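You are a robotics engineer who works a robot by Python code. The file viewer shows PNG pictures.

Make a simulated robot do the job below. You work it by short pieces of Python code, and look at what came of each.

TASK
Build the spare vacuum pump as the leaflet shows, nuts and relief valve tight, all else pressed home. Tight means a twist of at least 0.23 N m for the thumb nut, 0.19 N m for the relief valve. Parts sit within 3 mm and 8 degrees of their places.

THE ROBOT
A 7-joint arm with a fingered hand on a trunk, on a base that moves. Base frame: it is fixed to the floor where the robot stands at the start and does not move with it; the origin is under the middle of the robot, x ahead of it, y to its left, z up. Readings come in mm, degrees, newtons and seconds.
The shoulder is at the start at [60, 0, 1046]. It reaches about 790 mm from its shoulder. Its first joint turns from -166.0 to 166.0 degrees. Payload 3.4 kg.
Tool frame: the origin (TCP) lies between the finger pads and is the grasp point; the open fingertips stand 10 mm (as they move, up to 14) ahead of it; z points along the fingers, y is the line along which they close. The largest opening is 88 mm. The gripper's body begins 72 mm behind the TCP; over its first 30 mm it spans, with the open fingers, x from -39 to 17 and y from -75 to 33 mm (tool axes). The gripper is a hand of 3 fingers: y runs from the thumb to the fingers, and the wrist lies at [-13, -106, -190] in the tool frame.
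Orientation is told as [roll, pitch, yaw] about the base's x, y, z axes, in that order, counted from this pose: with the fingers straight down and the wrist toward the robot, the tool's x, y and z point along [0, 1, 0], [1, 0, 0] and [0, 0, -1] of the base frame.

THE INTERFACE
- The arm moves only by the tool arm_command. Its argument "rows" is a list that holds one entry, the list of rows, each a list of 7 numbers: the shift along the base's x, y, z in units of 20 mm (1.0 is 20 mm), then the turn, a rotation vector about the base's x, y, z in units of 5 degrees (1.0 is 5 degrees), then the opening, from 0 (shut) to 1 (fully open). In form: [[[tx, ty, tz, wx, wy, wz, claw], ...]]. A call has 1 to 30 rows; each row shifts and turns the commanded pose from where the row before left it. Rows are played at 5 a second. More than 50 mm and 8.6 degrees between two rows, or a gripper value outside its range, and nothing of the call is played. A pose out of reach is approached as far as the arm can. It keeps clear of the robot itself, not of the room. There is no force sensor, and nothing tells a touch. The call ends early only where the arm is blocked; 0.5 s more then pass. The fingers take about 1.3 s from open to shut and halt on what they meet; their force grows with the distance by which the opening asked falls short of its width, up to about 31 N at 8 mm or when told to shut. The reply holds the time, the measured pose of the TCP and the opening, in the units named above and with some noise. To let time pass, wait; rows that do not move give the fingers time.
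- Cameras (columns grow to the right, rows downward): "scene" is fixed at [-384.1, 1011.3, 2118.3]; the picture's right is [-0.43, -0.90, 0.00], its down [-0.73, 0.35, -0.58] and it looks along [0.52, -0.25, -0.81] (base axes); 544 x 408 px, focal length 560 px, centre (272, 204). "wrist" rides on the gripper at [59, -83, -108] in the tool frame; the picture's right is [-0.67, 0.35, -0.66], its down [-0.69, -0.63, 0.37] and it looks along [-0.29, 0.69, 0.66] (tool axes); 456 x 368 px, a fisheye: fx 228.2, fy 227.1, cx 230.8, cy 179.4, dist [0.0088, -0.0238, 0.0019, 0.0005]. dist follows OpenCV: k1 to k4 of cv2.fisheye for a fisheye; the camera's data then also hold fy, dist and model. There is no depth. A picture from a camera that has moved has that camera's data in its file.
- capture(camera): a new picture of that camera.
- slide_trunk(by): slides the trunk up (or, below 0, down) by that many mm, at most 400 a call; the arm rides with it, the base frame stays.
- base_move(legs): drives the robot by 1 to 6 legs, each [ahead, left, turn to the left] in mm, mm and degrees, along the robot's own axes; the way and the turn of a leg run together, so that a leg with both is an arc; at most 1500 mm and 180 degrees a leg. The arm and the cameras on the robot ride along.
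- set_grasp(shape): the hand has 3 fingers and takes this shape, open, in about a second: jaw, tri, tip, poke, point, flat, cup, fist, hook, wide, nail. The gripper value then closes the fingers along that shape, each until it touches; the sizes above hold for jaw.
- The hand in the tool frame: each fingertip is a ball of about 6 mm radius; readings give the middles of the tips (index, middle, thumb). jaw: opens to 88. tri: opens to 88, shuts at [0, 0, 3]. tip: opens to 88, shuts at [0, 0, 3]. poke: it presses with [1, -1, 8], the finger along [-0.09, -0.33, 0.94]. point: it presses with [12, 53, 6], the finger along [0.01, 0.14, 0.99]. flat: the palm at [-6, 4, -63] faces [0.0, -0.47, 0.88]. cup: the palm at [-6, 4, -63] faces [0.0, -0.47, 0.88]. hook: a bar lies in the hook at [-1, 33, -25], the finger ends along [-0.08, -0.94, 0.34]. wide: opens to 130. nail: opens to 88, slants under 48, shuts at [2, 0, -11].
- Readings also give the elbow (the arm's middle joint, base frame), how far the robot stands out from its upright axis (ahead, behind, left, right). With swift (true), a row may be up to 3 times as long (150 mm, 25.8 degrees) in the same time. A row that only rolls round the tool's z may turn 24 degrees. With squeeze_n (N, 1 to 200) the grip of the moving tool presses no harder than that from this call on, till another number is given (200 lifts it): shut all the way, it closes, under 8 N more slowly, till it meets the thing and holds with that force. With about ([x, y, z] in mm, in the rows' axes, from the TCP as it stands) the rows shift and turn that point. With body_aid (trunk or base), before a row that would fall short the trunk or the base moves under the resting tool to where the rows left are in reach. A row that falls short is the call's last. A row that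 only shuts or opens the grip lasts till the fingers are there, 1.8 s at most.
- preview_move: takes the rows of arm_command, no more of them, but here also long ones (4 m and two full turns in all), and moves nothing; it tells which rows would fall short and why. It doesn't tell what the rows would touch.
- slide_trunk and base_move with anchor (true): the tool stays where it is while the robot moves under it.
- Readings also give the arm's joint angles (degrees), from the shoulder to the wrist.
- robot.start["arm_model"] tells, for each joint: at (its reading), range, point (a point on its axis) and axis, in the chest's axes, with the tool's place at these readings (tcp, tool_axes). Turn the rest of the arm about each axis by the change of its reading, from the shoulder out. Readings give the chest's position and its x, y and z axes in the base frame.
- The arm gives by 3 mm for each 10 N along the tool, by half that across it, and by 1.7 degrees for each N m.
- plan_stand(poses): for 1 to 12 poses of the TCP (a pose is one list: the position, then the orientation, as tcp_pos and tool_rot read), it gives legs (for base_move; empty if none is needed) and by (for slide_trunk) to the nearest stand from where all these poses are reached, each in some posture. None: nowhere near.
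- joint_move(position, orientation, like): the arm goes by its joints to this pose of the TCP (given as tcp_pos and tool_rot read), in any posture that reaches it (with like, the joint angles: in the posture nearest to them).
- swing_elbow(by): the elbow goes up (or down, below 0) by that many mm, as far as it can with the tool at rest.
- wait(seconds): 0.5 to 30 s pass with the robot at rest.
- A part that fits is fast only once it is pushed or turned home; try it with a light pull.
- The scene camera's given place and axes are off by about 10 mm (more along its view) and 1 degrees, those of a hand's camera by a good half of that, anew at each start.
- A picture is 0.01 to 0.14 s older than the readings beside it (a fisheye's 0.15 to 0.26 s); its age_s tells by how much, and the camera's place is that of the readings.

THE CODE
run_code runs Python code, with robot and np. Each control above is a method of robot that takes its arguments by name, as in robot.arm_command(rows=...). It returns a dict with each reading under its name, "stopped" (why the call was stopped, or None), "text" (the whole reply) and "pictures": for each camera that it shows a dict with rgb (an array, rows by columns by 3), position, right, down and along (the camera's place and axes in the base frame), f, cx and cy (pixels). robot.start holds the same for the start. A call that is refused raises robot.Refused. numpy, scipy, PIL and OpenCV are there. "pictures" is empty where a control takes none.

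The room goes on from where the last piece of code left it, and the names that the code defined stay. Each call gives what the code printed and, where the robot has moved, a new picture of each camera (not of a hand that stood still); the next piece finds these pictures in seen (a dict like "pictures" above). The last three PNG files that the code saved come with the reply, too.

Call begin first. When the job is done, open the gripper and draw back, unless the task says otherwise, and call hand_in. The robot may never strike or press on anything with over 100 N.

Request:
begin()

```text
The code runs in /workdir/runs/start0.
time: 0.0
tcp_pos: [50.3, 400.8, 1223.3]
tool_rot: [-0.1, -0.1, 0.0]
grip_width: 87.4
shape: jaw
fingertips: [[4.9, 49.0, 2.4], [-9.0, 49.6, 2.8], [-0.4, -49.7, 1.4]]
joint angles: [-106.3, 20.2, 0.2, 50.5, -39.7, 115.1, 90.9]
elbow: [23.7, 115.1, 1275.8]
trunk travel left (down, up): [-519.0, 71.0]
robot x, y, heading: [-2.6, 0.4, 0.1]
stands out: [245.0, 245.0, 479.0, 236.0]
chest position: [-1.9, 1.6, 1045.0]
chest axes: [[1.0, 0.0, 0.0011], [0.0, 1.0, -0.0012], [-0.0011, 0.0012, 1.0]]
at 0 s; pictures: scene, wrist
```

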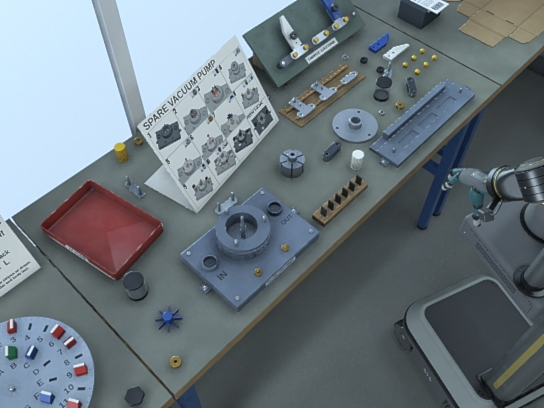

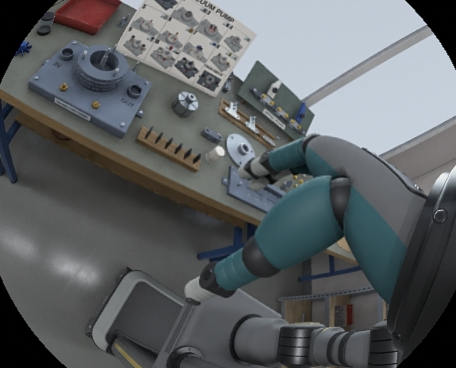

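```python
import numpy as np, cv2, os
from PIL import Image
s=robot.start
for k,v in s.items():
    if k not in('pictures',): print(k, v)
for c,p in s['pictures'].items():
    print(c,{k:(v if k!='rgb' else v.shape) for k,v in p.items()})
print(os.getcwd(), os.listdir('.'))
Image.fromarray(s['pictures']['scene']['rgb']).resize((1632,1224),Image.LANCZOS).save('a.png')
Image.fromarray(s['pictures']['wrist']['rgb']).resize((1368,1104),Image.LANCZOS).save('b.png')
```

```text
stopped None
text time: 0.0
tcp_pos: [50.3, 400.8, 1223.3]
tool_rot: [-0.1, -0.1, 0.0]
grip_width: 87.4
shape: jaw
fingertips: [[4.9, 49.0, 2.4], [-9.0, 49.6, 2.8], [-0.4, -49.7, 1.4]]
joint angles: [-106.3, 20.2, 0.2, 50.5, -39.7, 115.1, 90.9]
elbow: [23.7, 115.1, 1275.8]
trunk travel left (down, up): [-519.0, 71.0]
robot x, y, heading: [-2.6, 0.4, 0.1]
stands out: [245.0, 245.0, 479.0, 236.0]
chest position: [-1.9, 1.6, 1045.0]
chest axes: [[1.0, 0.0, 0.0011], [0.0, 1.0, -0.0012], [-0.0011, 0.0012, 1.0]]
time 0.0
tcp_pos [50.3, 400.8, 1223.3]
tool_rot [-0.1, -0.1, 0.0]
grip_width 87.4
shape jaw
fingertips [[4.9, 49.0, 2.4], [-9.0, 49.6, 2.8], [-0.4, -49.7, 1.4]]
joint angles [-106.3, 20.2, 0.2, 50.5, -39.7, 115.1, 90.9]
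elbow [23.7, 115.1, 1275.8]
trunk travel left (down, up) [-519.0, 71.0]
robot x, y, heading [-2.6, 0.4, 0.1]
stands out [245.0, 245.0, 479.0, 236.0]
chest position [-1.9, 1.6, 1045.0]
chest axes [[1.0, 0.0, 0.0011], [0.0, 1.0, -0.0012], [-0.0011, 0.0012, 1.0]]
arm_model {'at': [-106.33, 20.16, 0.18, 50.5, -39.69, 115.15, 90.93], 'range': [[-164.0, 164.0], [-84.0, 118.0], [-147.0, 147.0], [2.0, 147.0], [-164.0, 164.0], [-115.0, 115.0], [-172.0, 172.0]], 'point': [[61.0, -1.1, -153.2], [61.1, -1.3, 0.3], [53.6, 24.5, 73.7], [27.0, 115.4, 233.1], [3.7, 194.4, 298.5], [-52.7, 385.4, 368.7], [-10.6, 385.5, 312.7]], 'axis': [[-0.0011, 0.0012, -1.0], [-0.9597, -0.2812, 0.0007], [-0.0959, 0.3295, 0.9393], [-0.9588, -0.2839, 0.0017], [-0.2672, 0.9044, 0.3325], [-0.7991, -0.0151, -0.601], [0.601, 0.0016, -0.7992]], 'slides': [False, False, False, False, False, False, False], 'tcp': [53.0, 398.5, 178.8], 'tool_axes': [[-0.0001, 1.0, 0.0019], [1.0, 0.0002, -0.001], [-0.001, 0.0019, -1.0]]}
scene {'position': array([-384.1, 1011.3, 2118.3]), 'right': array([-0.4333, -0.9013,  0.    ]), 'down': array([-0.7333,  0.3525, -0.5814]), 'along': array([ 0.524 , -0.2519, -0.8136]), 'f': 559.8, 'cx': 272.0, 'cy': 204.0, 'age_s': 0.021, 'rgb': (408, 544, 3)}
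wrist {'position': array([ -32. ,  461.2, 1332.4]), 'right': array([ 0.3489, -0.6688,  0.6565]), 'down': array([-0.6293, -0.6863, -0.3646]), 'along': array([ 0.6945, -0.2859, -0.6603]), 'f': 228.2, 'cx': 230.8, 'cy': 179.4, 'fy': 227.1, 'dist': array([ 0.0088, -0.0238,  0.0019,  0.0005]), 'model': 'fisheye', 'age_s': 0.204, 'rgb': (368, 456, 3)}
/workdir/runs/start0 ['now.json', '.link', '.new', '.mark', '.shown', 'printed.txt', 'pics']
at 0 s; pictures: a.png, b.png
```

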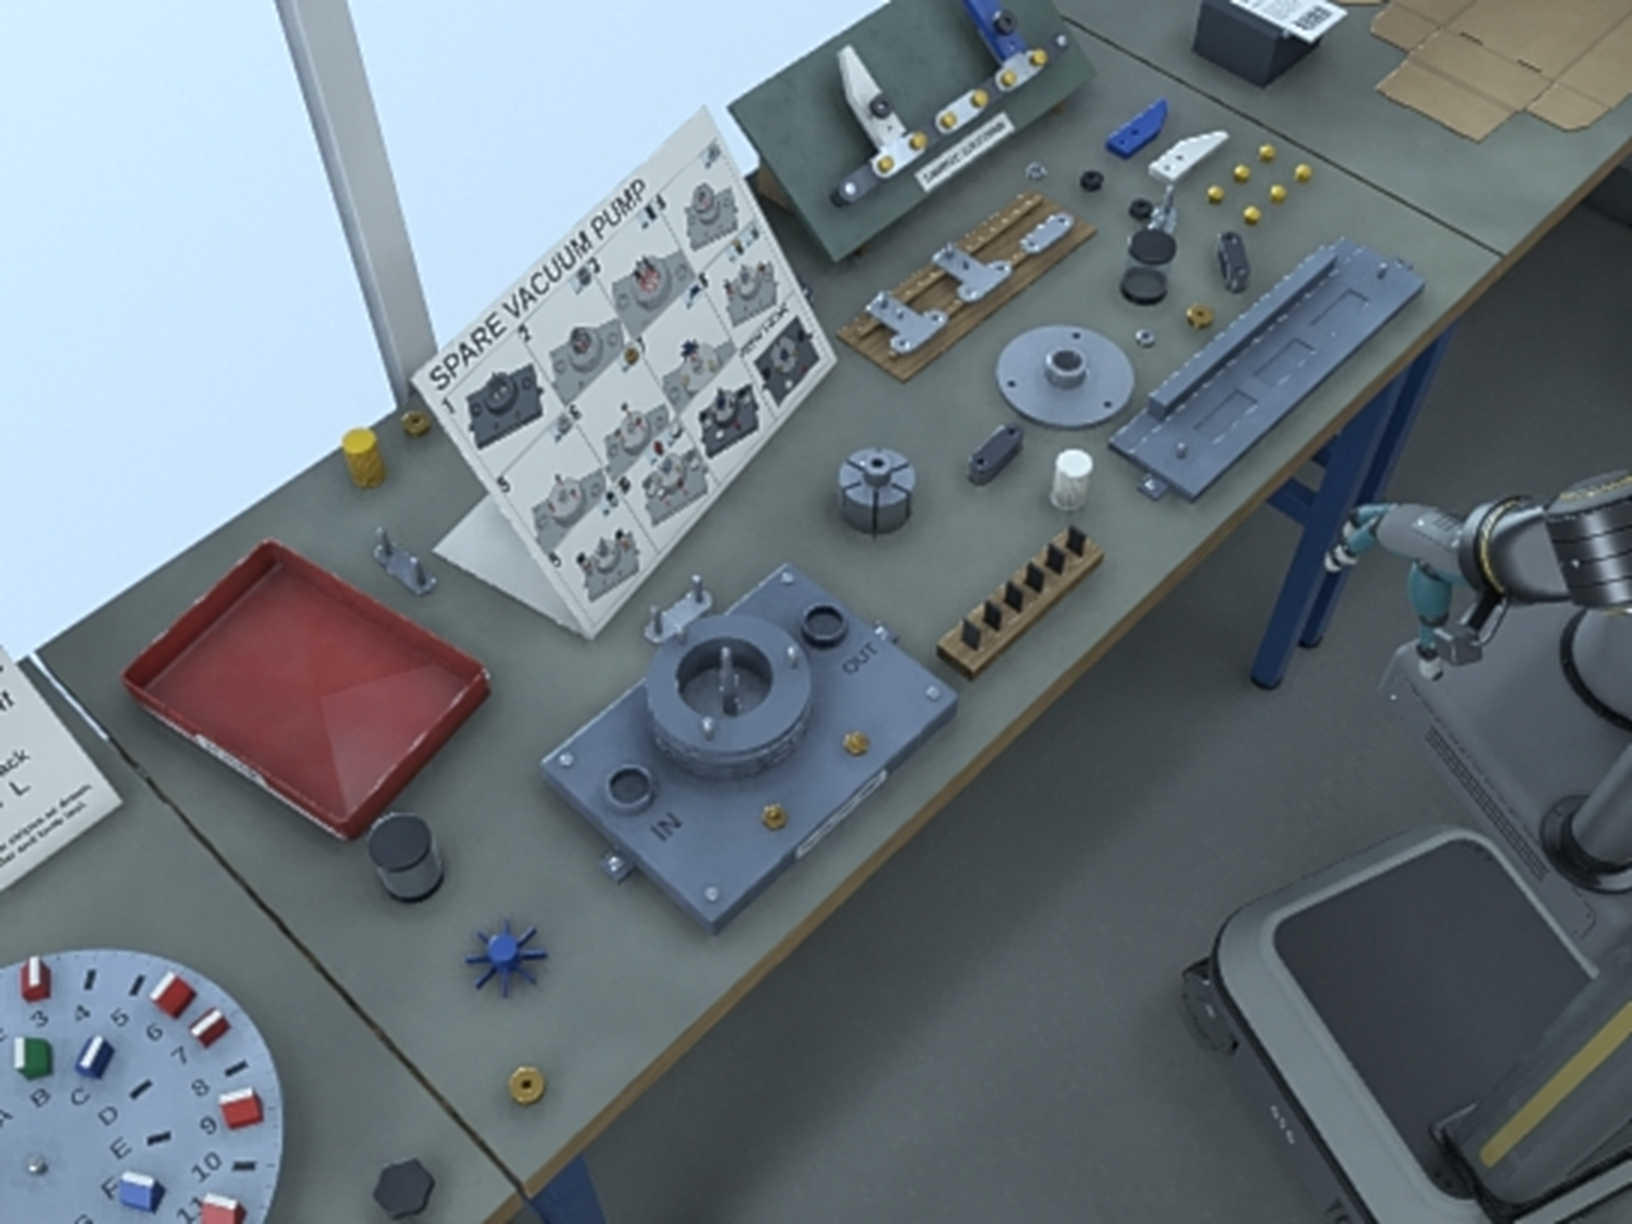

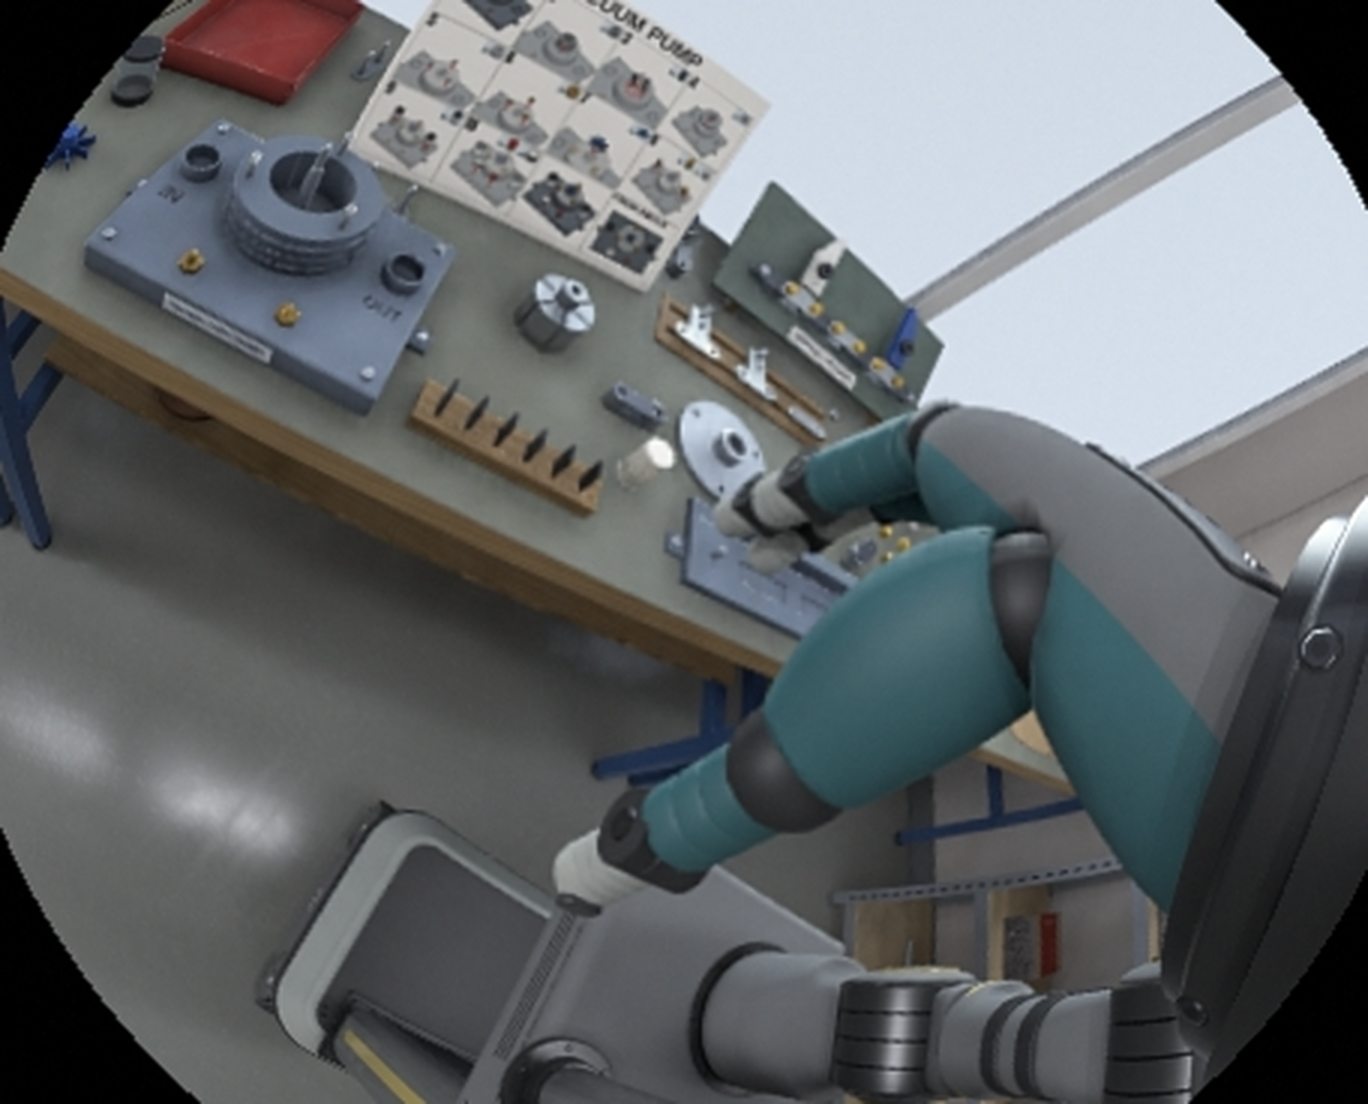

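```python
from scipy.spatial.transform import Rotation as Rot
np.set_printoptions(precision=1,suppress=True,linewidth=160)
def camR(p): 
    M=np.array([p['right'],p['down'],p['along']],float).T
    U,S,Vt=np.linalg.svd(M); return U@Vt
def ray_c(p,u,v):
    if p.get('model')=='fisheye':
        x=(u-p['cx'])/p['f']; y=(v-p['cy'])/p['fy']
        td=np.hypot(x,y); k=p['dist']; th=td
        for i in range(20):
            t2=th*th
            th-= (th*(1+k[0]*t2+k[1]*t2**2+k[2]*t2**3+k[3]*t2**4)-td)/(1+3*k[0]*t2+5*k[1]*t2**2+7*k[2]*t2**3+9*k[3]*t2**4)
        s=np.sin(th)/td if td>1e-9 else 1
        return np.array([x*s,y*s,np.cos(th)])
    d=np.array([(u-p['cx'])/p['f'],(v-p['cy'])/p['f'],1]); return d/np.linalg.norm(d)
def ray(p,u,v): return np.array(p['position'],float), camR(p)@ray_c(p,u,v)
def proj_c(p,c):
    c=np.asarray(c,float)
    if p.get('model')=='fisheye':
        r=np.hypot(c[...,0],c[...,1]); th=np.arctan2(r,c[...,2]); k=p['dist']; t2=th*th
        td=th*(1+k[0]*t2+k[1]*t2**2+k[2]*t2**3+k[3]*t2**4); s=td/np.maximum(r,1e-9)
        return np.stack([p['cx']+p['f']*c[...,0]*s,p['cy']+p['fy']*c[...,1]*s],-1)
    return np.stack([p['cx']+p['f']*c[...,0]/c[...,2],p['cy']+p['f']*c[...,1]/c[...,2]],-1)
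def proj(p,X): return proj_c(p,(np.asarray(X,float)-p['position'])@camR(p))
def onz(p,u,v,z):
    o,d=ray(p,u,v); return o+d*(z-o[2])/d[2]
def tri(obs):
    A=np.zeros((3,3));b=np.zeros(3);rs=[]
    for p,u,v in obs:
        o,d=ray(p,u,v); M=np.eye(3)-np.outer(d,d);A+=M;b+=M@o;rs.append((o,M))
    X=np.linalg.solve(A,b); return X,np.array([np.linalg.norm(M@(X-o)) for o,M in rs])
S0=s['pictures']['scene'];W0=s['pictures']['wrist']
def q(a): return (a+0.5)/3-0.5
pairs={'brassL':((775,816),(191,261)),'brassR':((855,743),(288,314)),'rotor':((877,463),(574,290)),'cover':((1066,361),(735,440)),'white':((1073,464),(658,452)),'boltFL':((712,893),(109,233)),'boltFR':((932,692),(368,373)),'boltBR':((787,576),(440,249)),'boltBL':((566,760),(224,128)),'leafBR':((835,362),(645,290)),'leafTR':((704,106),(770,104)),'star':((503,947),(72,142))}
for k,(a,b) in pairs.items(): print(k,*tri([(S0,q(a[0]),q(a[1])),(W0,q(b[0]),q(b[1]))]))
```

```text
brassL [235.8 752.8 899.2] [4. 4.]
brassR [270.1 662.  899.7] [4.5 4.5]
rotor [502.6 523.9 941. ] [0.5 0.5]
cover [546.  297.4 929.7] [3.1 3.1]
white [421.1 363.8 945. ] [0. 0.]
boltFL [196.4 827.  893.9] [3.5 3.5]
boltFR [284.7 580.4 903.6] [4.2 4.2]
boltBR [447.3 641.6 904. ] [0.6 0.6]
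boltBL [360.3 888.6 895.5] [2.2 2.2]
leafBR [678.1 481.2 889.4] [1.4 1.4]
leafTR [ 815.4  554.1 1125. ] [6. 6.]
star [236.4 993.3 865.5] [1.3 1.3]
at 0 s; pictures: none, as the robot has not moved
```

```python
for n,(u,v),z in [('edgeL',(525,1188),862),('edgeR',(1500,258),862),('backL',(35,652),862),('back',(400,405),862),('cartFL',(1215,935),200),('cartFR',(1470,828),200),('cartFL0',(1215,1040),0),('leg',(1268,685),0),('leg2',(1312,642),0),('legL',(570,1200),700),('shoulder?',(1600,850),1000),('leafBL',(592,637),870),('leafBR',(835,362),870),('nut',(526,1084),870),('jar',(408,880),862),('yellow',(367,475),862),('nut2',(415,423),870),('vanes0',(970,632),895),('vanes5',(1076,540),895),('jar2',(1143,287),862),('nut3',(1199,317),870)]:
    print(n,onz(S0,q(u),q(v),z))
for X in [(0,0,0),(245,236,200),(245,-236,200),(-245,236,200),(60,0,1046),(23.7,115,1275)]: print(X,proj(S0,X)*3, proj(W0,X)*3)
```

```text
edgeL [  47.9 1042.9  862. ]
edgeR [ 530.4 -249.1  862. ]
backL [ 692.4 1278.5  862. ]
back [839.7 889.7 862. ]
cartFL [198.  186.2 200. ]
cartFR [ 181.1 -192.4  200. ]
cartFL0 [133.4 183.2   0. ]
leg [ 566.3 -198.3    0. ]
leg2 [ 602.5 -304.1    0. ]
legL [  78.2 1016.7  700. ]
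shoulder? [-111.3  234.2 1000. ]
leafBL [484.  819.8 870. ]
leafBR [696.3 471.5 870. ]
nut [ 118.7 1015.3  870. ]
jar [ 327.1 1044.1  862. ]
yellow [764.8 946.7 862. ]
nut2 [802.2 884.4 870. ]
vanes0 [326.2 519.1 895. ]
vanes5 [374.8 380.9 895. ]
jar2 [659.7 123.4 862. ]
nut3 [589.6 100.2 870. ]
(0, 0, 0) [1390.1 1069.3] [396.7 952.9]
(245, 236, 200) [1159.2  918.5] [390.5 776.3]
(245, -236, 200) [1464.7  775.3] [596.2 918.7]
(-245, 236, 200) [1402.3 1291.5] [ 240.  1011.7]
(60, 0, 1046) [1704.   539.5] [ 902.9 1037. ]
(23.7, 115, 1275) [1757.6  426. ] [1182.5 1049.3]
at 0 s; pictures: none, as the robot has not moved
```

```python
import time, json
R0=np.array([[0,1,0],[1,0,0],[0,0,-1.]]).T
def rpy2R(r): return Rot.from_euler('xyz',r,degrees=True).as_matrix()@R0
def R2rpy(R): return Rot.from_matrix(R@R0.T).as_euler('xyz',degrees=True)
def Rz(a): return Rot.from_euler('z',a,degrees=True).as_matrix()
ST={'r':s,'g':1.0}
def upd(r):
    ST['r']=r
    if r.get('stopped'): print('STOPPED:',r['stopped'])
    return r
def pos(): return np.array(ST['r']['tcp_pos'],float)
def rot(): return rpy2R(ST['r']['tool_rot'])
r=upd(robot.base_move(legs=[[0,0,20.5]]))
print(r['text'])
r=upd(robot.base_move(legs=[[0,500,0]]))
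print(r['text'])
```

```text
time: 1.4
tcp_pos: [-94.6, 392.5, 1223.7]
tool_rot: [-0.2, -0.2, 21.0]
grip_width: 87.5
shape: jaw
fingertips: [[4.9, 49.0, 2.4], [-9.0, 49.6, 2.8], [-0.4, -49.7, 1.4]]
joint angles: [-106.3, 20.1, 0.2, 50.5, -39.8, 115.2, 90.8]
elbow: [-19.9, 117.6, 1279.8]
trunk travel left (down, up): [-519.0, 71.0]
robot x, y, heading: [1.0, 0.4, 20.9]
stands out: [279.0, 279.0, 478.0, 280.0]
chest position: [-1.5, 0.5, 1044.9]
chest axes: [[0.9338, 0.3578, 0.0013], [-0.3578, 0.9338, -0.0011], [-0.0016, 0.0006, 1.0]]
time: 4.7
tcp_pos: [-276.7, 869.6, 1222.5]
tool_rot: [0.0, -0.1, 20.7]
grip_width: 87.5
shape: jaw
fingertips: [[4.9, 49.0, 2.4], [-9.0, 49.6, 2.8], [-0.4, -49.7, 1.4]]
joint angles: [-106.3, 20.1, 0.2, 50.5, -39.8, 115.2, 90.9]
elbow: [-197.5, 596.0, 1278.4]
trunk travel left (down, up): [-519.0, 71.0]
robot x, y, heading: [-180.0, 475.3, 20.6]
stands out: [279.0, 279.0, 478.0, 271.0]
chest position: [-183.5, 478.6, 1045.1]
chest axes: [[0.9354, 0.3537, 0.0011], [-0.3537, 0.9354, -0.0013], [-0.0015, 0.0009, 1.0]]
at 5 s; pictures: scene, wrist
```

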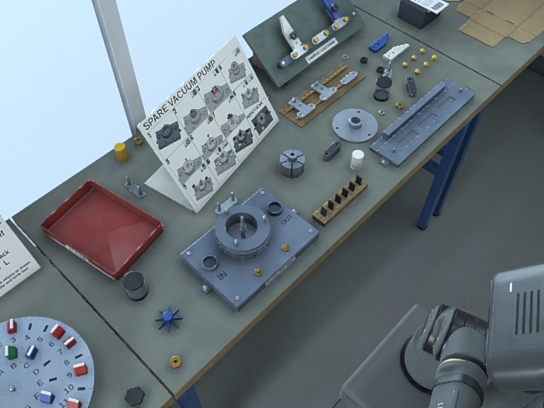

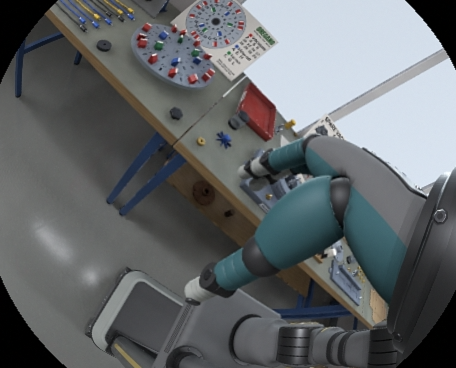

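```python
TH=20.5; RT=Rz(TH)
def B(x): return RT@np.asarray(x,float)      # table->base
def T(x): return RT.T@np.asarray(x,float)
def tpos(): return T(pos())
def trot(): return RT.T@rot()
def trpy(): return R2rpy(trot())
def tcam(p):
    p=dict(p)
    for k in('position','right','down','along'): p[k]=T(p[k])
    return p
def mkrows(p0,Ra,p1,Rb,g,step=30,astep=7):
    d=p1-p0; w=Rot.from_matrix(Rb@Ra.T).as_rotvec(degrees=True)
    n=int(max(1,np.ceil(np.linalg.norm(d)/step),np.ceil(np.linalg.norm(w)/astep)))
    return [list(map(float,[*(B(d)/n/20),*(B(w)/n/5),g]))]*n
def st():
    r=ST['r']; print('t',r['time'],'pos',tpos(),'rpy',trpy(),'w',r['grip_width'],r['shape'],'J',r['joint angles'],'elb',T(r['elbow']))
def play(rows,**kw):
    for i in range(0,len(rows),30):
        r=upd(robot.arm_command(rows=[rows[i:i+30]],**kw))
        if r.get('stopped'): break
    return r
def goto(p=None,R=None,g=None,step=30,astep=7,**kw):
    if g is not None: ST['g']=g
    p0,Ra=tpos(),trot()
    p=p0 if p is None else np.asarray(p,float)
    R=Ra if R is None else (rpy2R(R) if np.ndim(R)==1 else R)
    return play(mkrows(p0,Ra,p,R,ST['g'],step,astep),**kw)
def prev(p,R):
    R=rpy2R(R) if np.ndim(R)==1 else R
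    rows=mkrows(tpos(),trot(),np.asarray(p,float),R,ST['g'],150,25)
    return robot.preview_move(rows=[rows])
print(prev([350,900,1220],[0,0,0])['text'])
print(prev([400,600,1220],[0,0,0])['text'])
st()
```

```text
every row is in reach
fingertips at the last pose, as now bent (base frame): [[58.0, 987.0, 1219.0], [64.0, 975.0, 1218.0], [-33.0, 948.0, 1220.0]]
every row is in reach
fingertips at the last pose, as now bent (base frame): [[210.0, 724.0, 1219.0], [216.0, 711.0, 1218.0], [119.0, 684.0, 1220.0]]
t 4.7 pos [  45.4  911.4 1222.5] rpy [ 0.  -0.1  0.2] w 87.5 jaw J [-106.3, 20.1, 0.2, 50.5, -39.8, 115.2, 90.9] elb [  23.7  627.4 1278.4]
at 5 s; pictures: scene, wrist
```

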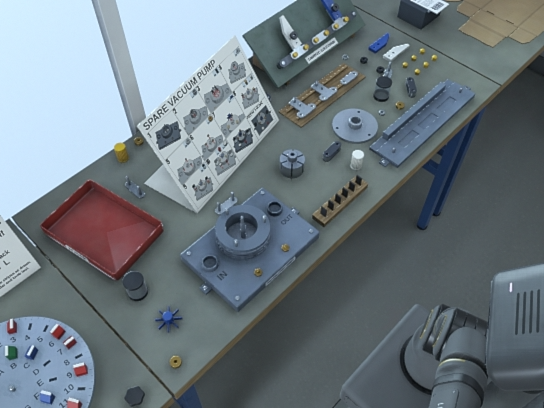

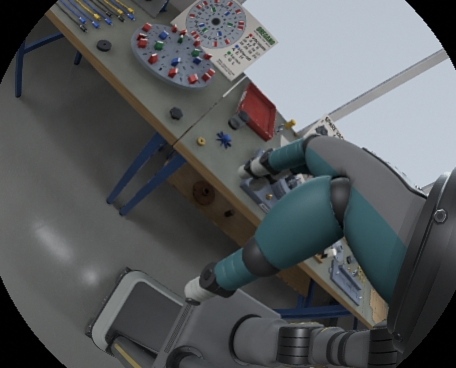

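```python
goto([350,850,1220],[0,0,0]); st()
goto([450,600,1220],[0,0,0]); st()
print(ST['r']['text'])
```

```text
t 8.0 pos [ 351.7  850.7 1221.5] rpy [ 0.  -0.1  0.2] w 87.5 jaw J [-71.0, 12.1, -14.8, 62.3, -27.5, 84.7, 54.4] elb [  90.8  591.8 1294.2]
t 10.4 pos [ 450.3  596.7 1220.3] rpy [ 0.2 -0.1 -0.1] w 87.5 jaw J [-57.7, -9.5, -37.0, 84.4, -18.6, 68.2, 21.1] elb [  65.9  486.2 1306.5]
time: 10.4
tcp_pos: [212.8, 716.6, 1220.3]
tool_rot: [0.2, -0.1, 20.4]
grip_width: 87.5
shape: jaw
fingertips: [[4.9, 49.0, 2.4], [-9.0, 49.6, 2.8], [-0.4, -49.7, 1.4]]
joint angles: [-57.7, -9.5, -37.0, 84.4, -18.6, 68.2, 21.1]
elbow: [-108.6, 478.5, 1306.5]
joints allow a turn about the tool's z of: [80.0, -90.0]
trunk travel left (down, up): [-519.0, 71.0]
robot x, y, heading: [-179.9, 475.1, 20.6]
stands out: [517.0, 279.0, 276.0, 271.0]
chest position: [-181.4, 477.9, 1044.8]
chest axes: [[0.9353, 0.3538, 0.0005], [-0.3538, 0.9353, -0.0006], [-0.0007, 0.0004, 1.0]]
at 10 s; pictures: scene, wrist
```

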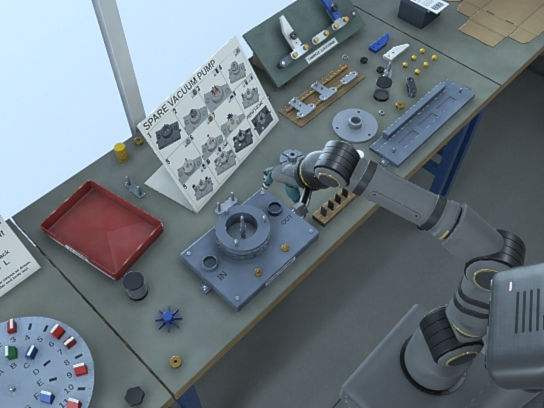

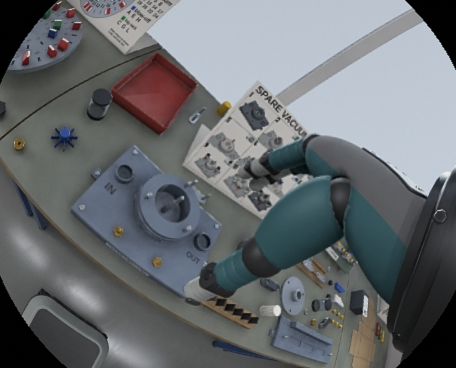

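```python
r=upd(robot.base_move(legs=[[110,-50,0]])); st(); print(T([*r['robot x, y, heading'][:2],0]))
CP=np.array([59,-83,-108.]); 
Rtool0=rpy2R(s['tool_rot']); CR=Rtool0.T@camR(W0); CP=Rtool0.T@(W0['position']-np.array(s['tcp_pos']))
print(CP); print(np.round(CR,3).tolist())
ALL=[]
def cap(name='wrist'):
    r=robot.capture(camera=name); 
    if 'tcp_pos' in r: ST['r']={**ST['r'],**r}
    p=tcam(r['pictures'][name]); p['tp']=tpos(); p['tR']=trot(); p['id']=len(ALL); ALL.append(p); return p
def sample(p,X,interp=cv2.INTER_CUBIC):
    uv=proj(p,X).astype(np.float32)
    return cv2.remap(p['rgb'],uv[...,0],uv[...,1],interp)
def ortho(p,c,ex,ey,w,h,res):
    us=(np.arange(int(w*res))+.5)/res-w/2; vs=(np.arange(int(h*res))+.5)/res-h/2
    X=np.asarray(c,float)+us[None,:,None]*np.asarray(ex,float)+vs[:,None,None]*np.asarray(ey,float)
    return sample(p,X)
def save(im,n): Image.fromarray(np.ascontiguousarray(im)).save(n)
def up(p,k=3,box=None):
    im=p['rgb'] if box is None else p['rgb'][box[1]:box[3],box[0]:box[2]]
    return cv2.resize(im,None,fx=k,fy=k,interpolation=cv2.INTER_CUBIC)
def viewpose(X,Rt,uv,d):
    Rt=rpy2R(Rt) if np.ndim(Rt)==1 else Rt
    dirw=Rt@CR@ray_c(W0,*uv)
    return np.asarray(X,float)-dirw*d-Rt@CP, dirw
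p=cap(); save(up(p),'a.png')
for rpy in [(0,0,0),(0,0,-30),(0,0,-45),(0,-10,-30),(-15,0,-30),(0,10,-30)]:
    print(rpy,viewpose([860,415,1000],rpy,(160,130),250))
```

```text
t 11.9 pos [ 560.9  547.8 1220.1] rpy [ 0.1 -0.1 -0.2] w 87.5 jaw J [-57.7, -9.5, -36.9, 84.4, -18.7, 68.2, 21.2] elb [ 175.1  437.5 1305. ]
[109.5 460.6   0. ]
[  60.2  -82.1 -109.3]
[[-0.67, -0.686, -0.285], [0.35, -0.63, 0.693], [-0.655, 0.365, 0.662]]
(0, 0, 0) (array([ 774.1,  333.9, 1074.6]), array([ 0.7,  0.1, -0.7]))
(0, 0, -30) (array([ 745.1,  387.7, 1074.6]), array([ 0.6, -0.3, -0.7]))
(0, 0, -45) (array([ 741.9,  418.4, 1074.6]), array([ 0.5, -0.4, -0.7]))
(0, -10, -30) (array([ 735. ,  393.5, 1058.6]), array([ 0.7, -0.3, -0.6]))
(-15, 0, -30) (array([ 756.1,  406.8, 1093.1]), array([ 0.5, -0.4, -0.7]))
(0, 10, -30) (array([ 757.4,  380.5, 1088.4]), array([ 0.5, -0.2, -0.8]))
at 12 s; pictures: scene, wrist, a.png
```

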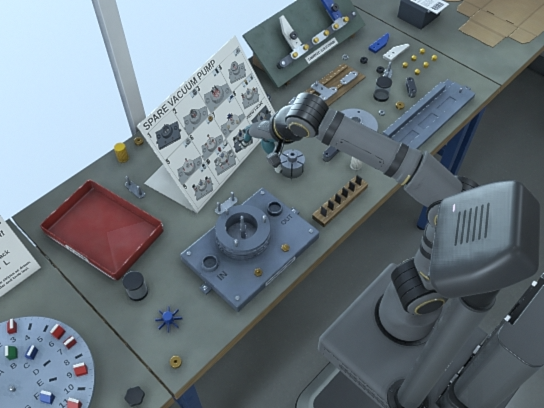

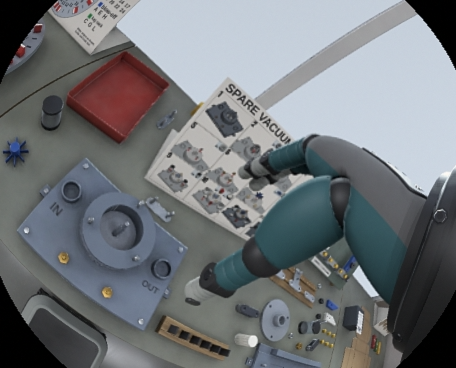

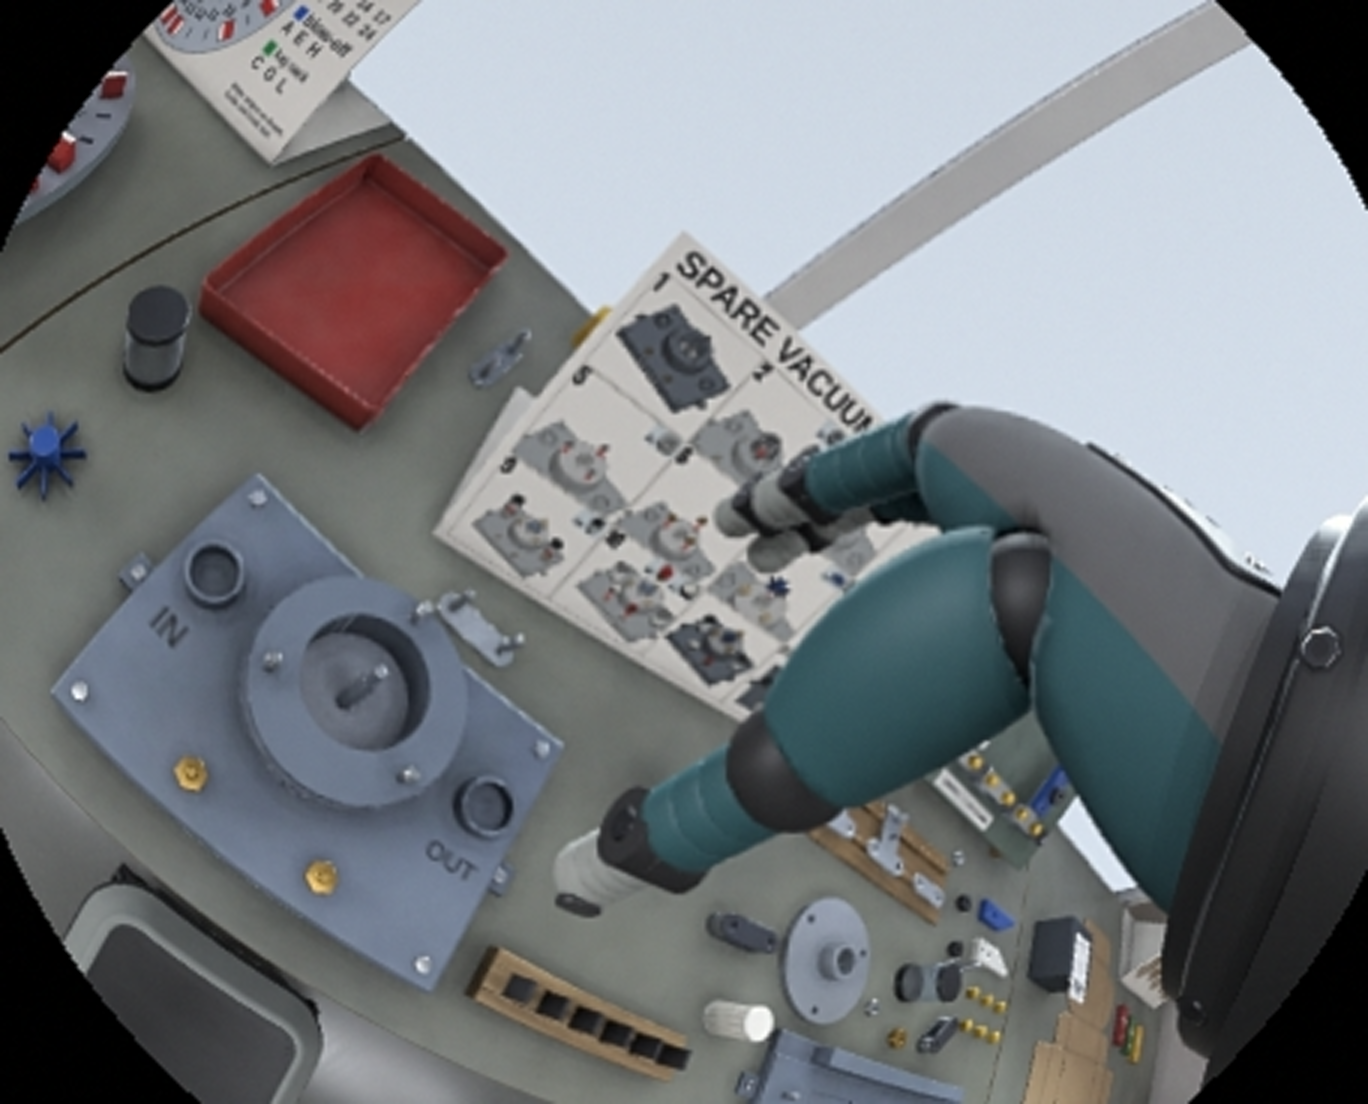

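```python
ST0=tcam(S0); WT0=tcam(W0); p=ALL[-1]
TL=tri([(ST0,q(412),q(378)),(p,q(685),q(232))]); BL=tri([(ST0,q(592),q(637)),(p,q(433),q(533)),(WT0,q(347),q(146))])
BR=tri([(ST0,q(835),q(362)),(WT0,q(645),q(290))]);TR=tri([(ST0,q(704),q(106)),(WT0,q(770),q(104))])
print(TL,BL,BR,TR)
TL,BL,BR,TR=TL[0],BL[0],BR[0],TR[0]
LC=(TL+BL+BR+TR)/4; lx=(TR-TL+BR-BL)/2; ly=(BL-TL+BR-TR)/2; print(np.linalg.norm(lx),np.linalg.norm(ly))
lx/=np.linalg.norm(lx); ly-=lx*(lx@ly); ly/=np.linalg.norm(ly); ln=np.cross(ly,lx); print(LC,lx*100,ly*100,ln*100)
tips=np.array([[5,49,2],[-9,50,3],[0,-50,1],[0,60,-30],[0,55,-60.]])
for rpy in [(0,0,0),(0,-10,-10),(0,0,-20),(0,10,-20),(0,15,0)]:
  for uv in [(160,130),(130,150)]:
    P,dw=viewpose(LC,rpy,uv,220); Rt=rpy2R(rpy)
    print(rpy,uv,P,np.degrees(np.arccos(-dw@ln)).round(),((P+tips@Rt.T-LC)@ln))
```

```text
(array([ 881.4,  628.1, 1128.9]), array([1.6, 1.6])) (array([747.3, 598.9, 874.9]), array([8.4, 8.4, 1.1])) (array([803.7, 213.2, 889.4]), array([1.4, 1.4])) (array([ 957.9,  233.4, 1125. ]), array([6., 6.]))
395.8286124593188 285.16497773767344
[ 847.5  418.4 1004.6] [ 16.8 -98.6   1.3] [-50.4  -9.7 -85.8] [-84.7 -13.7  51.3]
(0, 0, 0) (160, 130) [ 781.8  339.8 1057.1] 17.0 [ 50.2  50.8 135.3  58.   77.6]
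(0, 0, 0) (130, 150) [ 808.5  332.7 1077.1] 25.0 [ 38.8  39.4 123.9  46.6  66.2]
(0, -10, -10) (160, 130) [ 761.2  353.8 1044.9] 13.0 [ 65.3  67.9 137.6  79.6 102.5]
(0, -10, -10) (130, 150) [ 782.4  342.9 1069.2] 17.0 [ 61.3  63.9 133.5  75.5  98.5]
(0, 0, -20) (160, 130) [ 758.9  367.  1057.1] 24.0 [ 69.3  73.9 146.1  79.5  98.7]
(0, 0, -20) (130, 150) [ 781.5  351.3 1077.1] 28.0 [ 62.5  67.1 139.3  72.8  91.9]
(0, 10, -20) (160, 130) [ 768.4  363.6 1067.7] 30.0 [ 63.6  68.3 148.   68.6  84. ]
(0, 10, -20) (130, 150) [ 793.9  346.8 1082.7] 36.0 [ 52.   56.7 136.4  57.   72.4]
(0, 15, 0) (160, 130) [ 797.7  339.8 1072.3] 31.0 [ 40.   40.6 135.1  39.   52. ]
(0, 15, 0) (130, 150) [ 828.6  332.7 1084.7] 40.0 [ 21.1  21.8 116.2  20.1  33.2]
at 12 s; pictures: none, as the robot has not moved
```

```python
P,dw=viewpose(LC,(0,-10,-10),(160,130),290); print(P)
goto([650,450,1200],(0,-10,-10)); goto(P,(0,-10,-10)); st()
robot.wait(seconds=0.5)
p=cap(); save(ortho(p,LC,lx,ly,440,320,3.5),'a.png')
```

```text
[ 705.7  357.6 1087.5]
t 15.7 pos [ 705.7  358.1 1086.8] rpy [  0.1  -9.9 -10. ] w 87.5 jaw J [-20.9, 19.3, -42.6, 87.1, 29.9, 33.6, -22.6] elb [ 278.6  478.2 1282.3]
at 16 s; pictures: scene, wrist, a.png
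```

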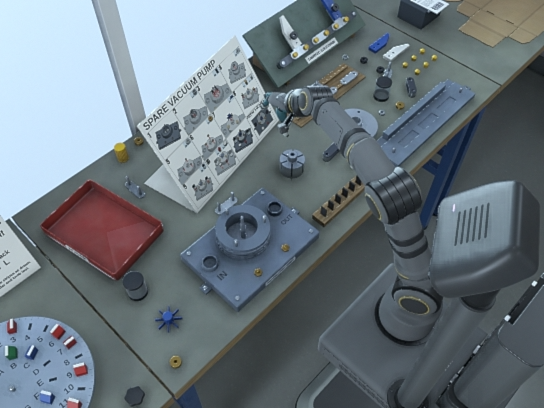

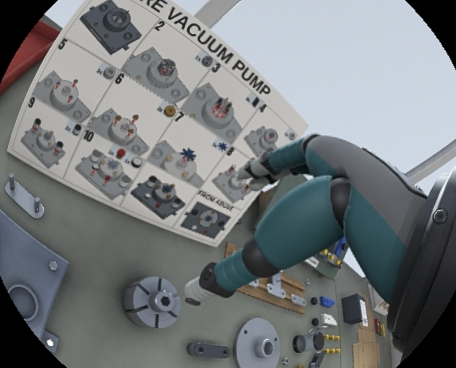

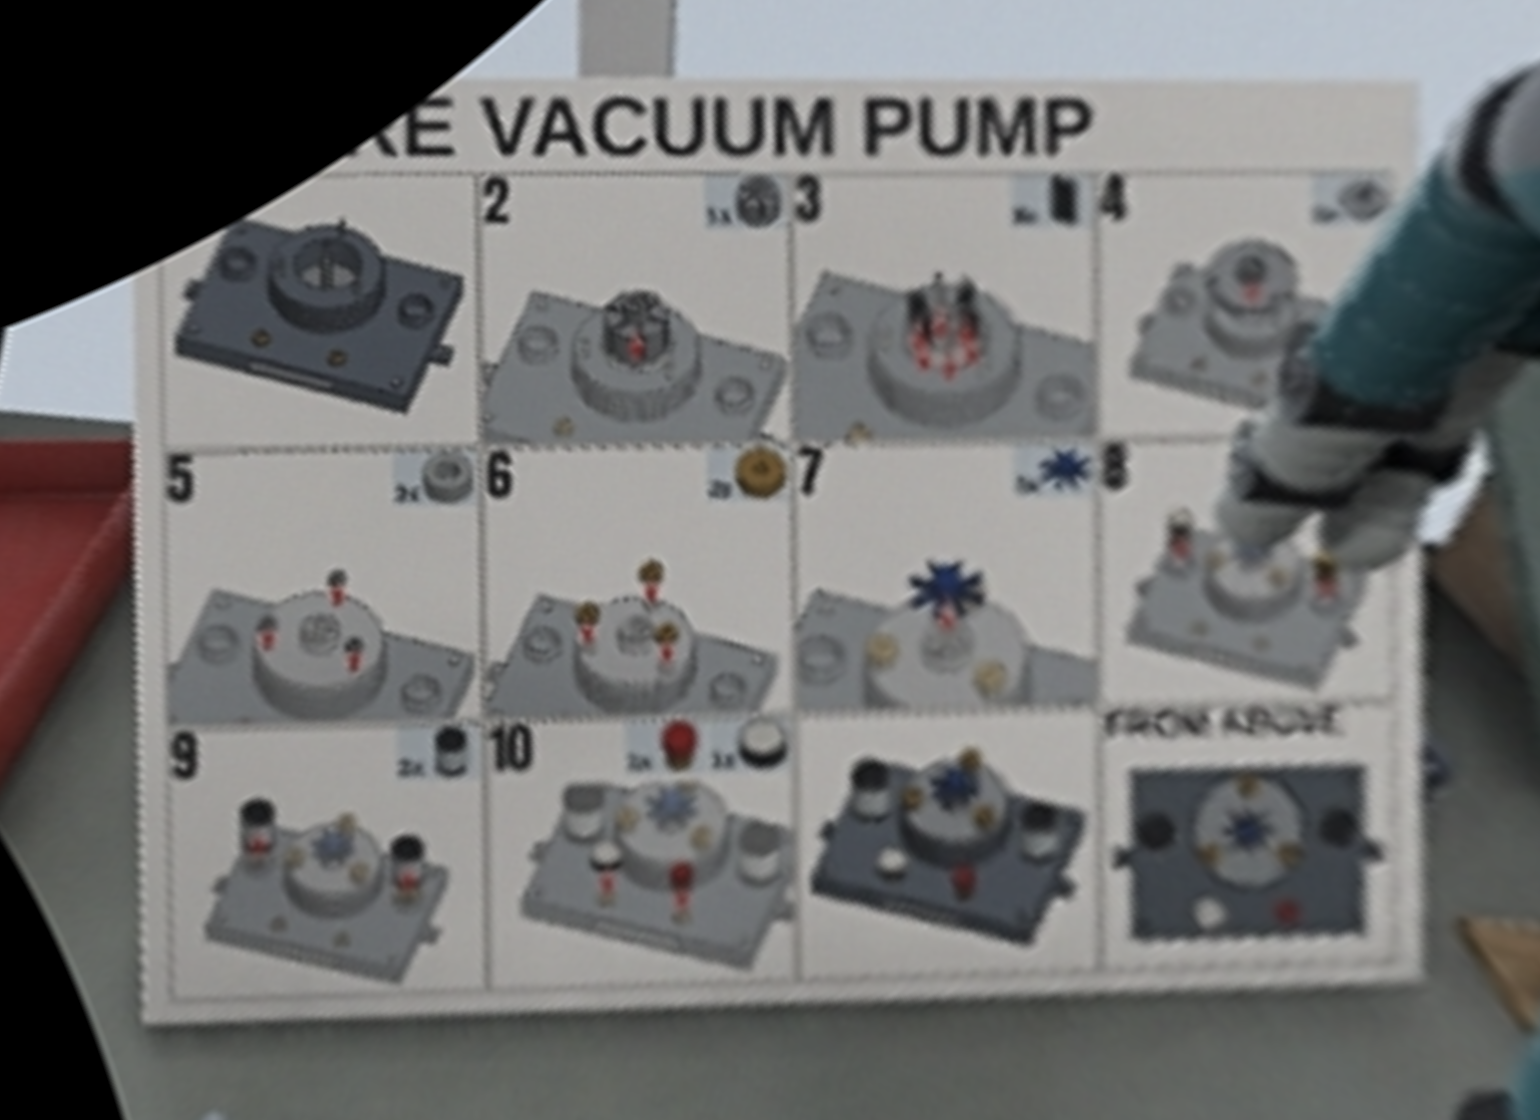

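```python
p=ALL[-1]
# refine plane with corners in this view
def o2w(x,y,c=None,w=440,h=320,res=3.5): return LC+(x/res-w/2)*lx+(y/res-h/2)*ly
uvBL=proj(p,o2w(143,1023));uvBR=proj(p,o2w(1422,984));uvTR=proj(p,o2w(1420,82))
BL2=tri([(p,*uvBL),(ALL[0],q(433),q(533)),(WT0,q(347),q(146))]);BR2=tri([(p,*uvBR),(WT0,q(645),q(290))]);TR2=tri([(p,*uvTR),(WT0,q(770),q(104))])
print(BL2,BR2,TR2)
r=upd(robot.set_grasp(shape='fist')); print(r['fingertips'])
```

```text
(array([765.6, 600.1, 859.8]), array([2.9, 0.5, 2.7])) (array([842.4, 198.8, 865.7]), array([3.5, 3.5])) (array([ 970.1,  235.5, 1119.4]), array([1.3, 1.3]))
[[4.9, -5.2, -44.6], [-8.7, -6.0, -44.0], [18.5, 18.9, -17.0]]
at 18 s; pictures: scene, wrist
```

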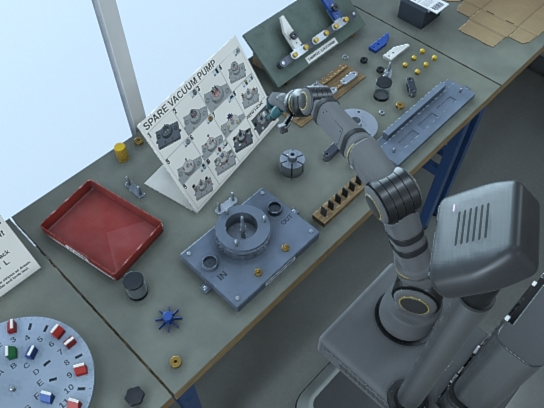

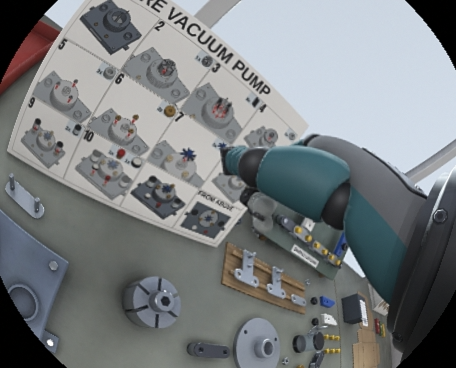

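```python
BL,BR,TR=BL2[0],BR2[0],TR2[0]; BL[2]=863;BR[2]=863; TL=BL+TR-BR
LC=(TL+BL+BR+TR)/4; lx=(BR-BL); ly=(BR-TR); print(np.linalg.norm(lx),np.linalg.norm(ly))
lx/=np.linalg.norm(lx); ly-=lx*(lx@ly); ly/=np.linalg.norm(ly); ln=np.cross(ly,lx)
box=np.array([[x,y,z] for x in(-24,23) for y in(-44,35) for z in(-109,-10)],float)
def lview(u,v,d=160,rpy=(0,-15,-5),uv=(165,150)):
    X=LC+u*lx+v*ly; P,dw=viewpose(X,rpy,uv,d); Rt=rpy2R(rpy); pts=P+box@Rt.T
    return X,P,((pts-LC)@ln).min(),pts[:,2].min()
for v in(-60,20,90):
  for u in(-140,-47,47,140): print(u,v,*lview(u,v)[1:])
```

```text
408.5264885765183 288.75984251806125
-140 -60 [ 840.2  501.5 1052.4] 14.53572555459467 1050.6646499859148
-47 -60 [ 857.7  410.1 1052.4] 14.535725554594617 1050.6646499859148
47 -60 [ 875.3  317.8 1052.4] 14.535725554594624 1050.6646499859148
140 -60 [ 892.8  226.5 1052.4] 14.535725554594567 1050.6646499859148
-140 20 [804.2 494.6 981.3] 14.535725554594572 979.5727672954131
-47 20 [821.6 403.2 981.3] 14.535725554594515 979.5727672954131
47 20 [839.3 310.9 981.3] 14.535725554594524 979.5727672954131
140 20 [856.8 219.6 981.3] 14.535725554594464 979.5727672954131
-140 90 [772.6 488.5 919.1] 14.535725554594627 917.3673699412242
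-47 90 [790.1 397.2 919.1] 14.535725554594578 917.3673699412242
47 90 [807.8 304.9 919.1] 14.535725554594592 917.3673699412242
140 90 [825.3 213.5 919.1] 14.53572555459455 917.3673699412242
at 18 s; pictures: none, as the robot has not moved
```

```python
def lshot(u,v,d=180,w=200,h=110,res=7):
    X,P,c,z=lview(u,v,d); goto(P,(0,-15,-5),step=20); robot.wait(seconds=0.5); p=cap()
    return ortho(p,X,lx,ly,w,h,res)
ims=[lshot(-95,-60),lshot(95,-60)]; st()
save(ims[0],'a.png');save(ims[1],'b.png')
```

```text
t 24.2 pos [ 853.3  337.  1062.3] rpy [  0.1 -15.1  -5.2] w 80.6 fist J [9.0, 65.5, -31.6, 14.5, 40.9, 51.0, -14.4] elb [ 412.9  405.5 1125.5]
at 25 s; pictures: scene, wrist, a.png, b.png
```

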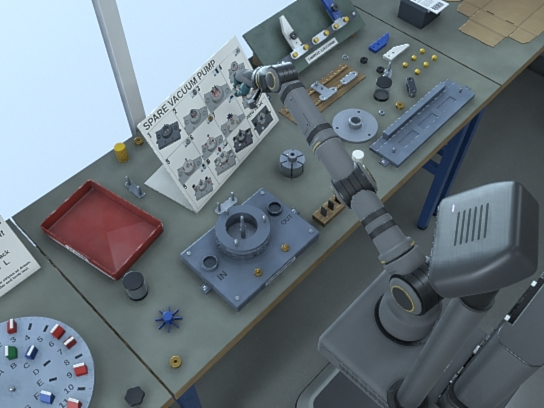

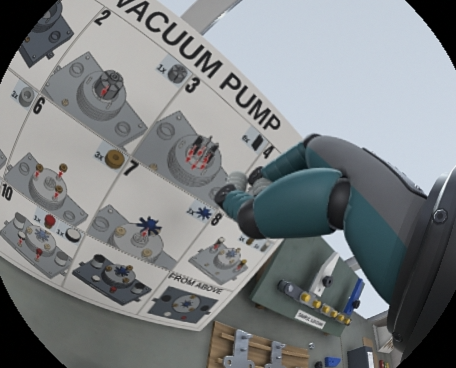

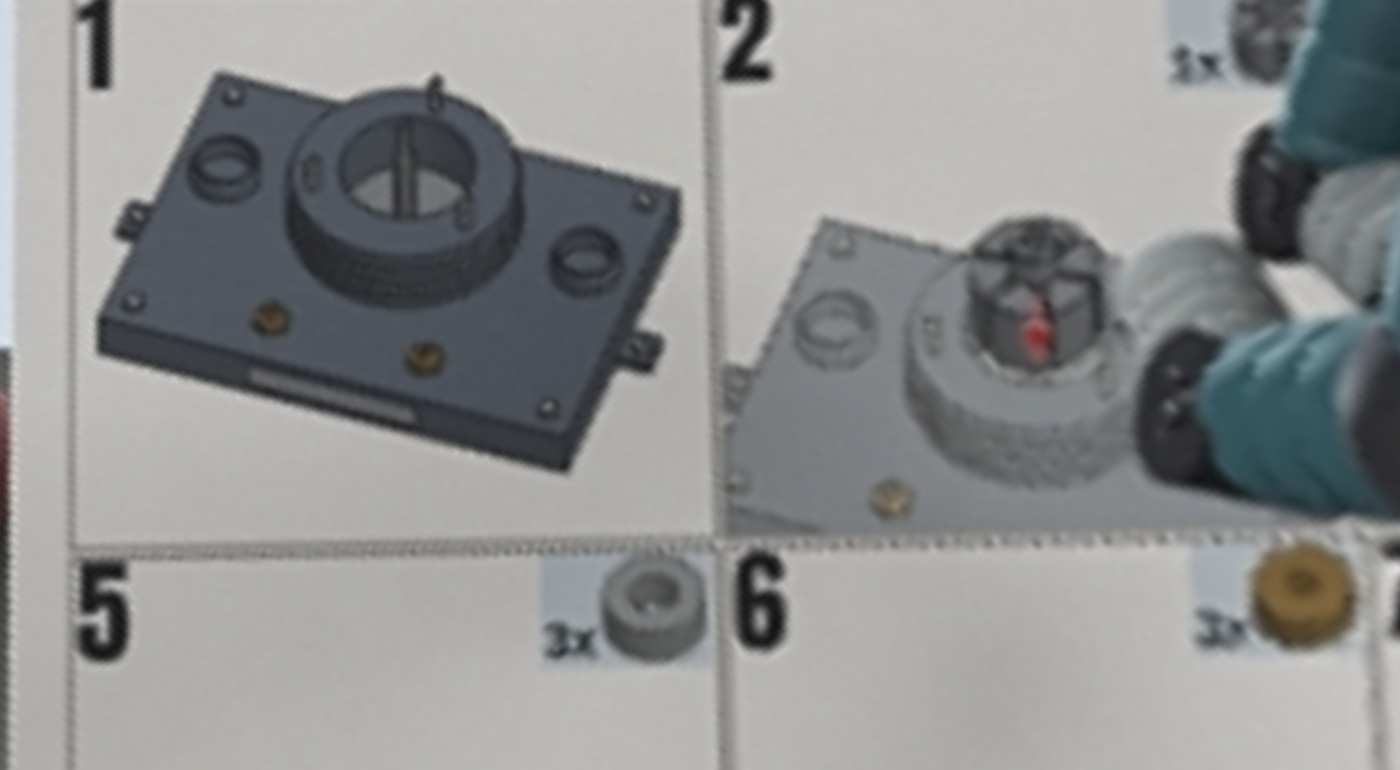

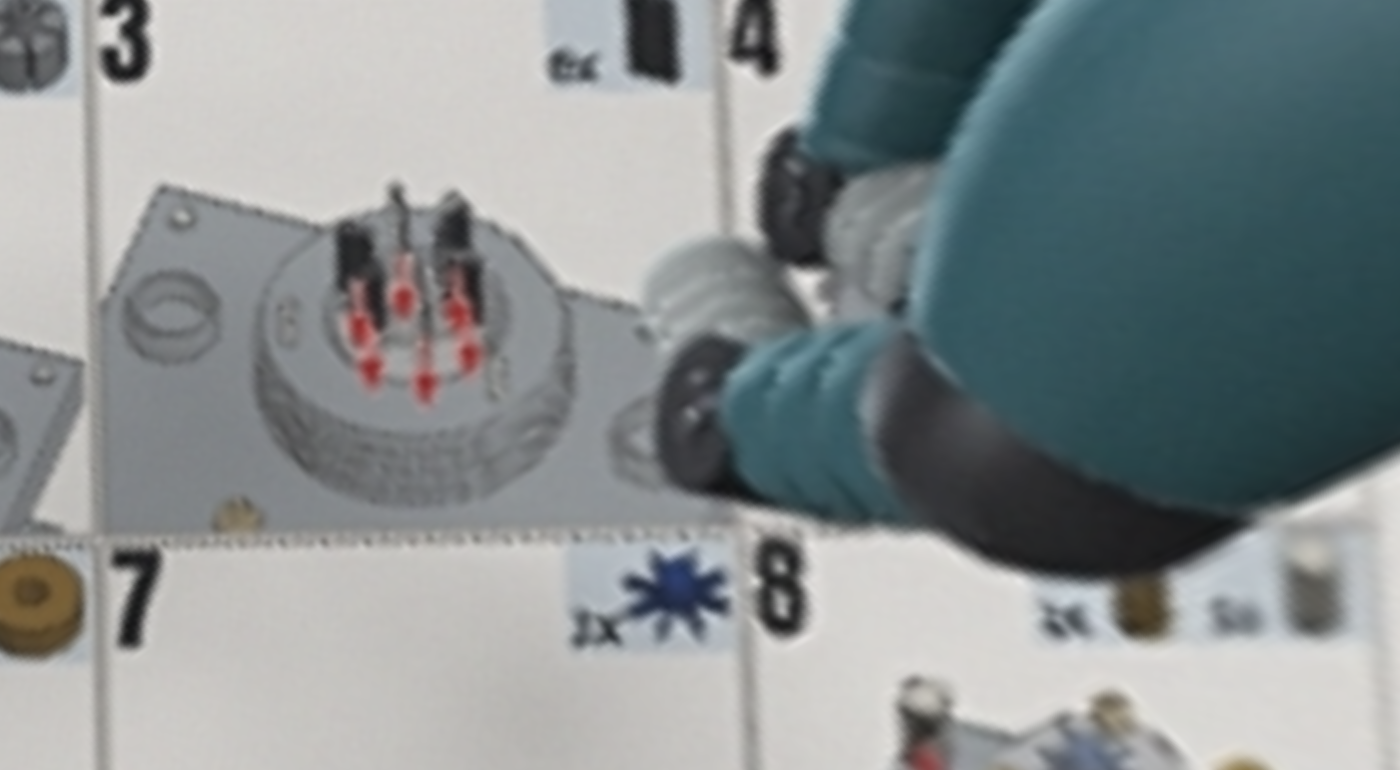

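```python
print(ST['r']['fingertips'])
goto(tpos()+ln*30)
a=lshot(160,0,185,w=200,h=200,res=6); st()
b=lshot(70,75,190,w=260,h=200,res=5.5); st()
c=lshot(-70,75,190,w=260,h=200,res=5.5); st()
save(a,'a.png');save(b,'b.png');save(c,'c.png')
```

```text
[[5.0, -3.6, -48.5], [-8.8, -5.4, -48.0], [16.3, 14.7, -15.8]]
t 27.3 pos [ 838.6  266.9 1043.9] rpy [  0.  -14.9  -5. ] w 80.6 fist J [17.8, 68.9, -26.7, 11.4, 43.2, 51.7, -22.5] elb [ 403.8  371.8 1108.1]
t 29.7 pos [792.9 285.9 952.1] rpy [  0.  -15.1  -4.9] w 80.6 fist J [11.4, 45.8, -14.9, 69.7, 59.3, 23.0, -58.9] elb [ 373.   414.3 1202.6]
t 32.1 pos [767.  421.8 948.1] rpy [  0.  -15.   -4.9] w 80.6 fist J [-7.7, 34.0, -16.9, 90.1, 56.3, 8.1, -49.4] elb [ 341.8  473.8 1245.2]
at 33 s; pictures: scene, wrist, a.png, b.png, c.png
```

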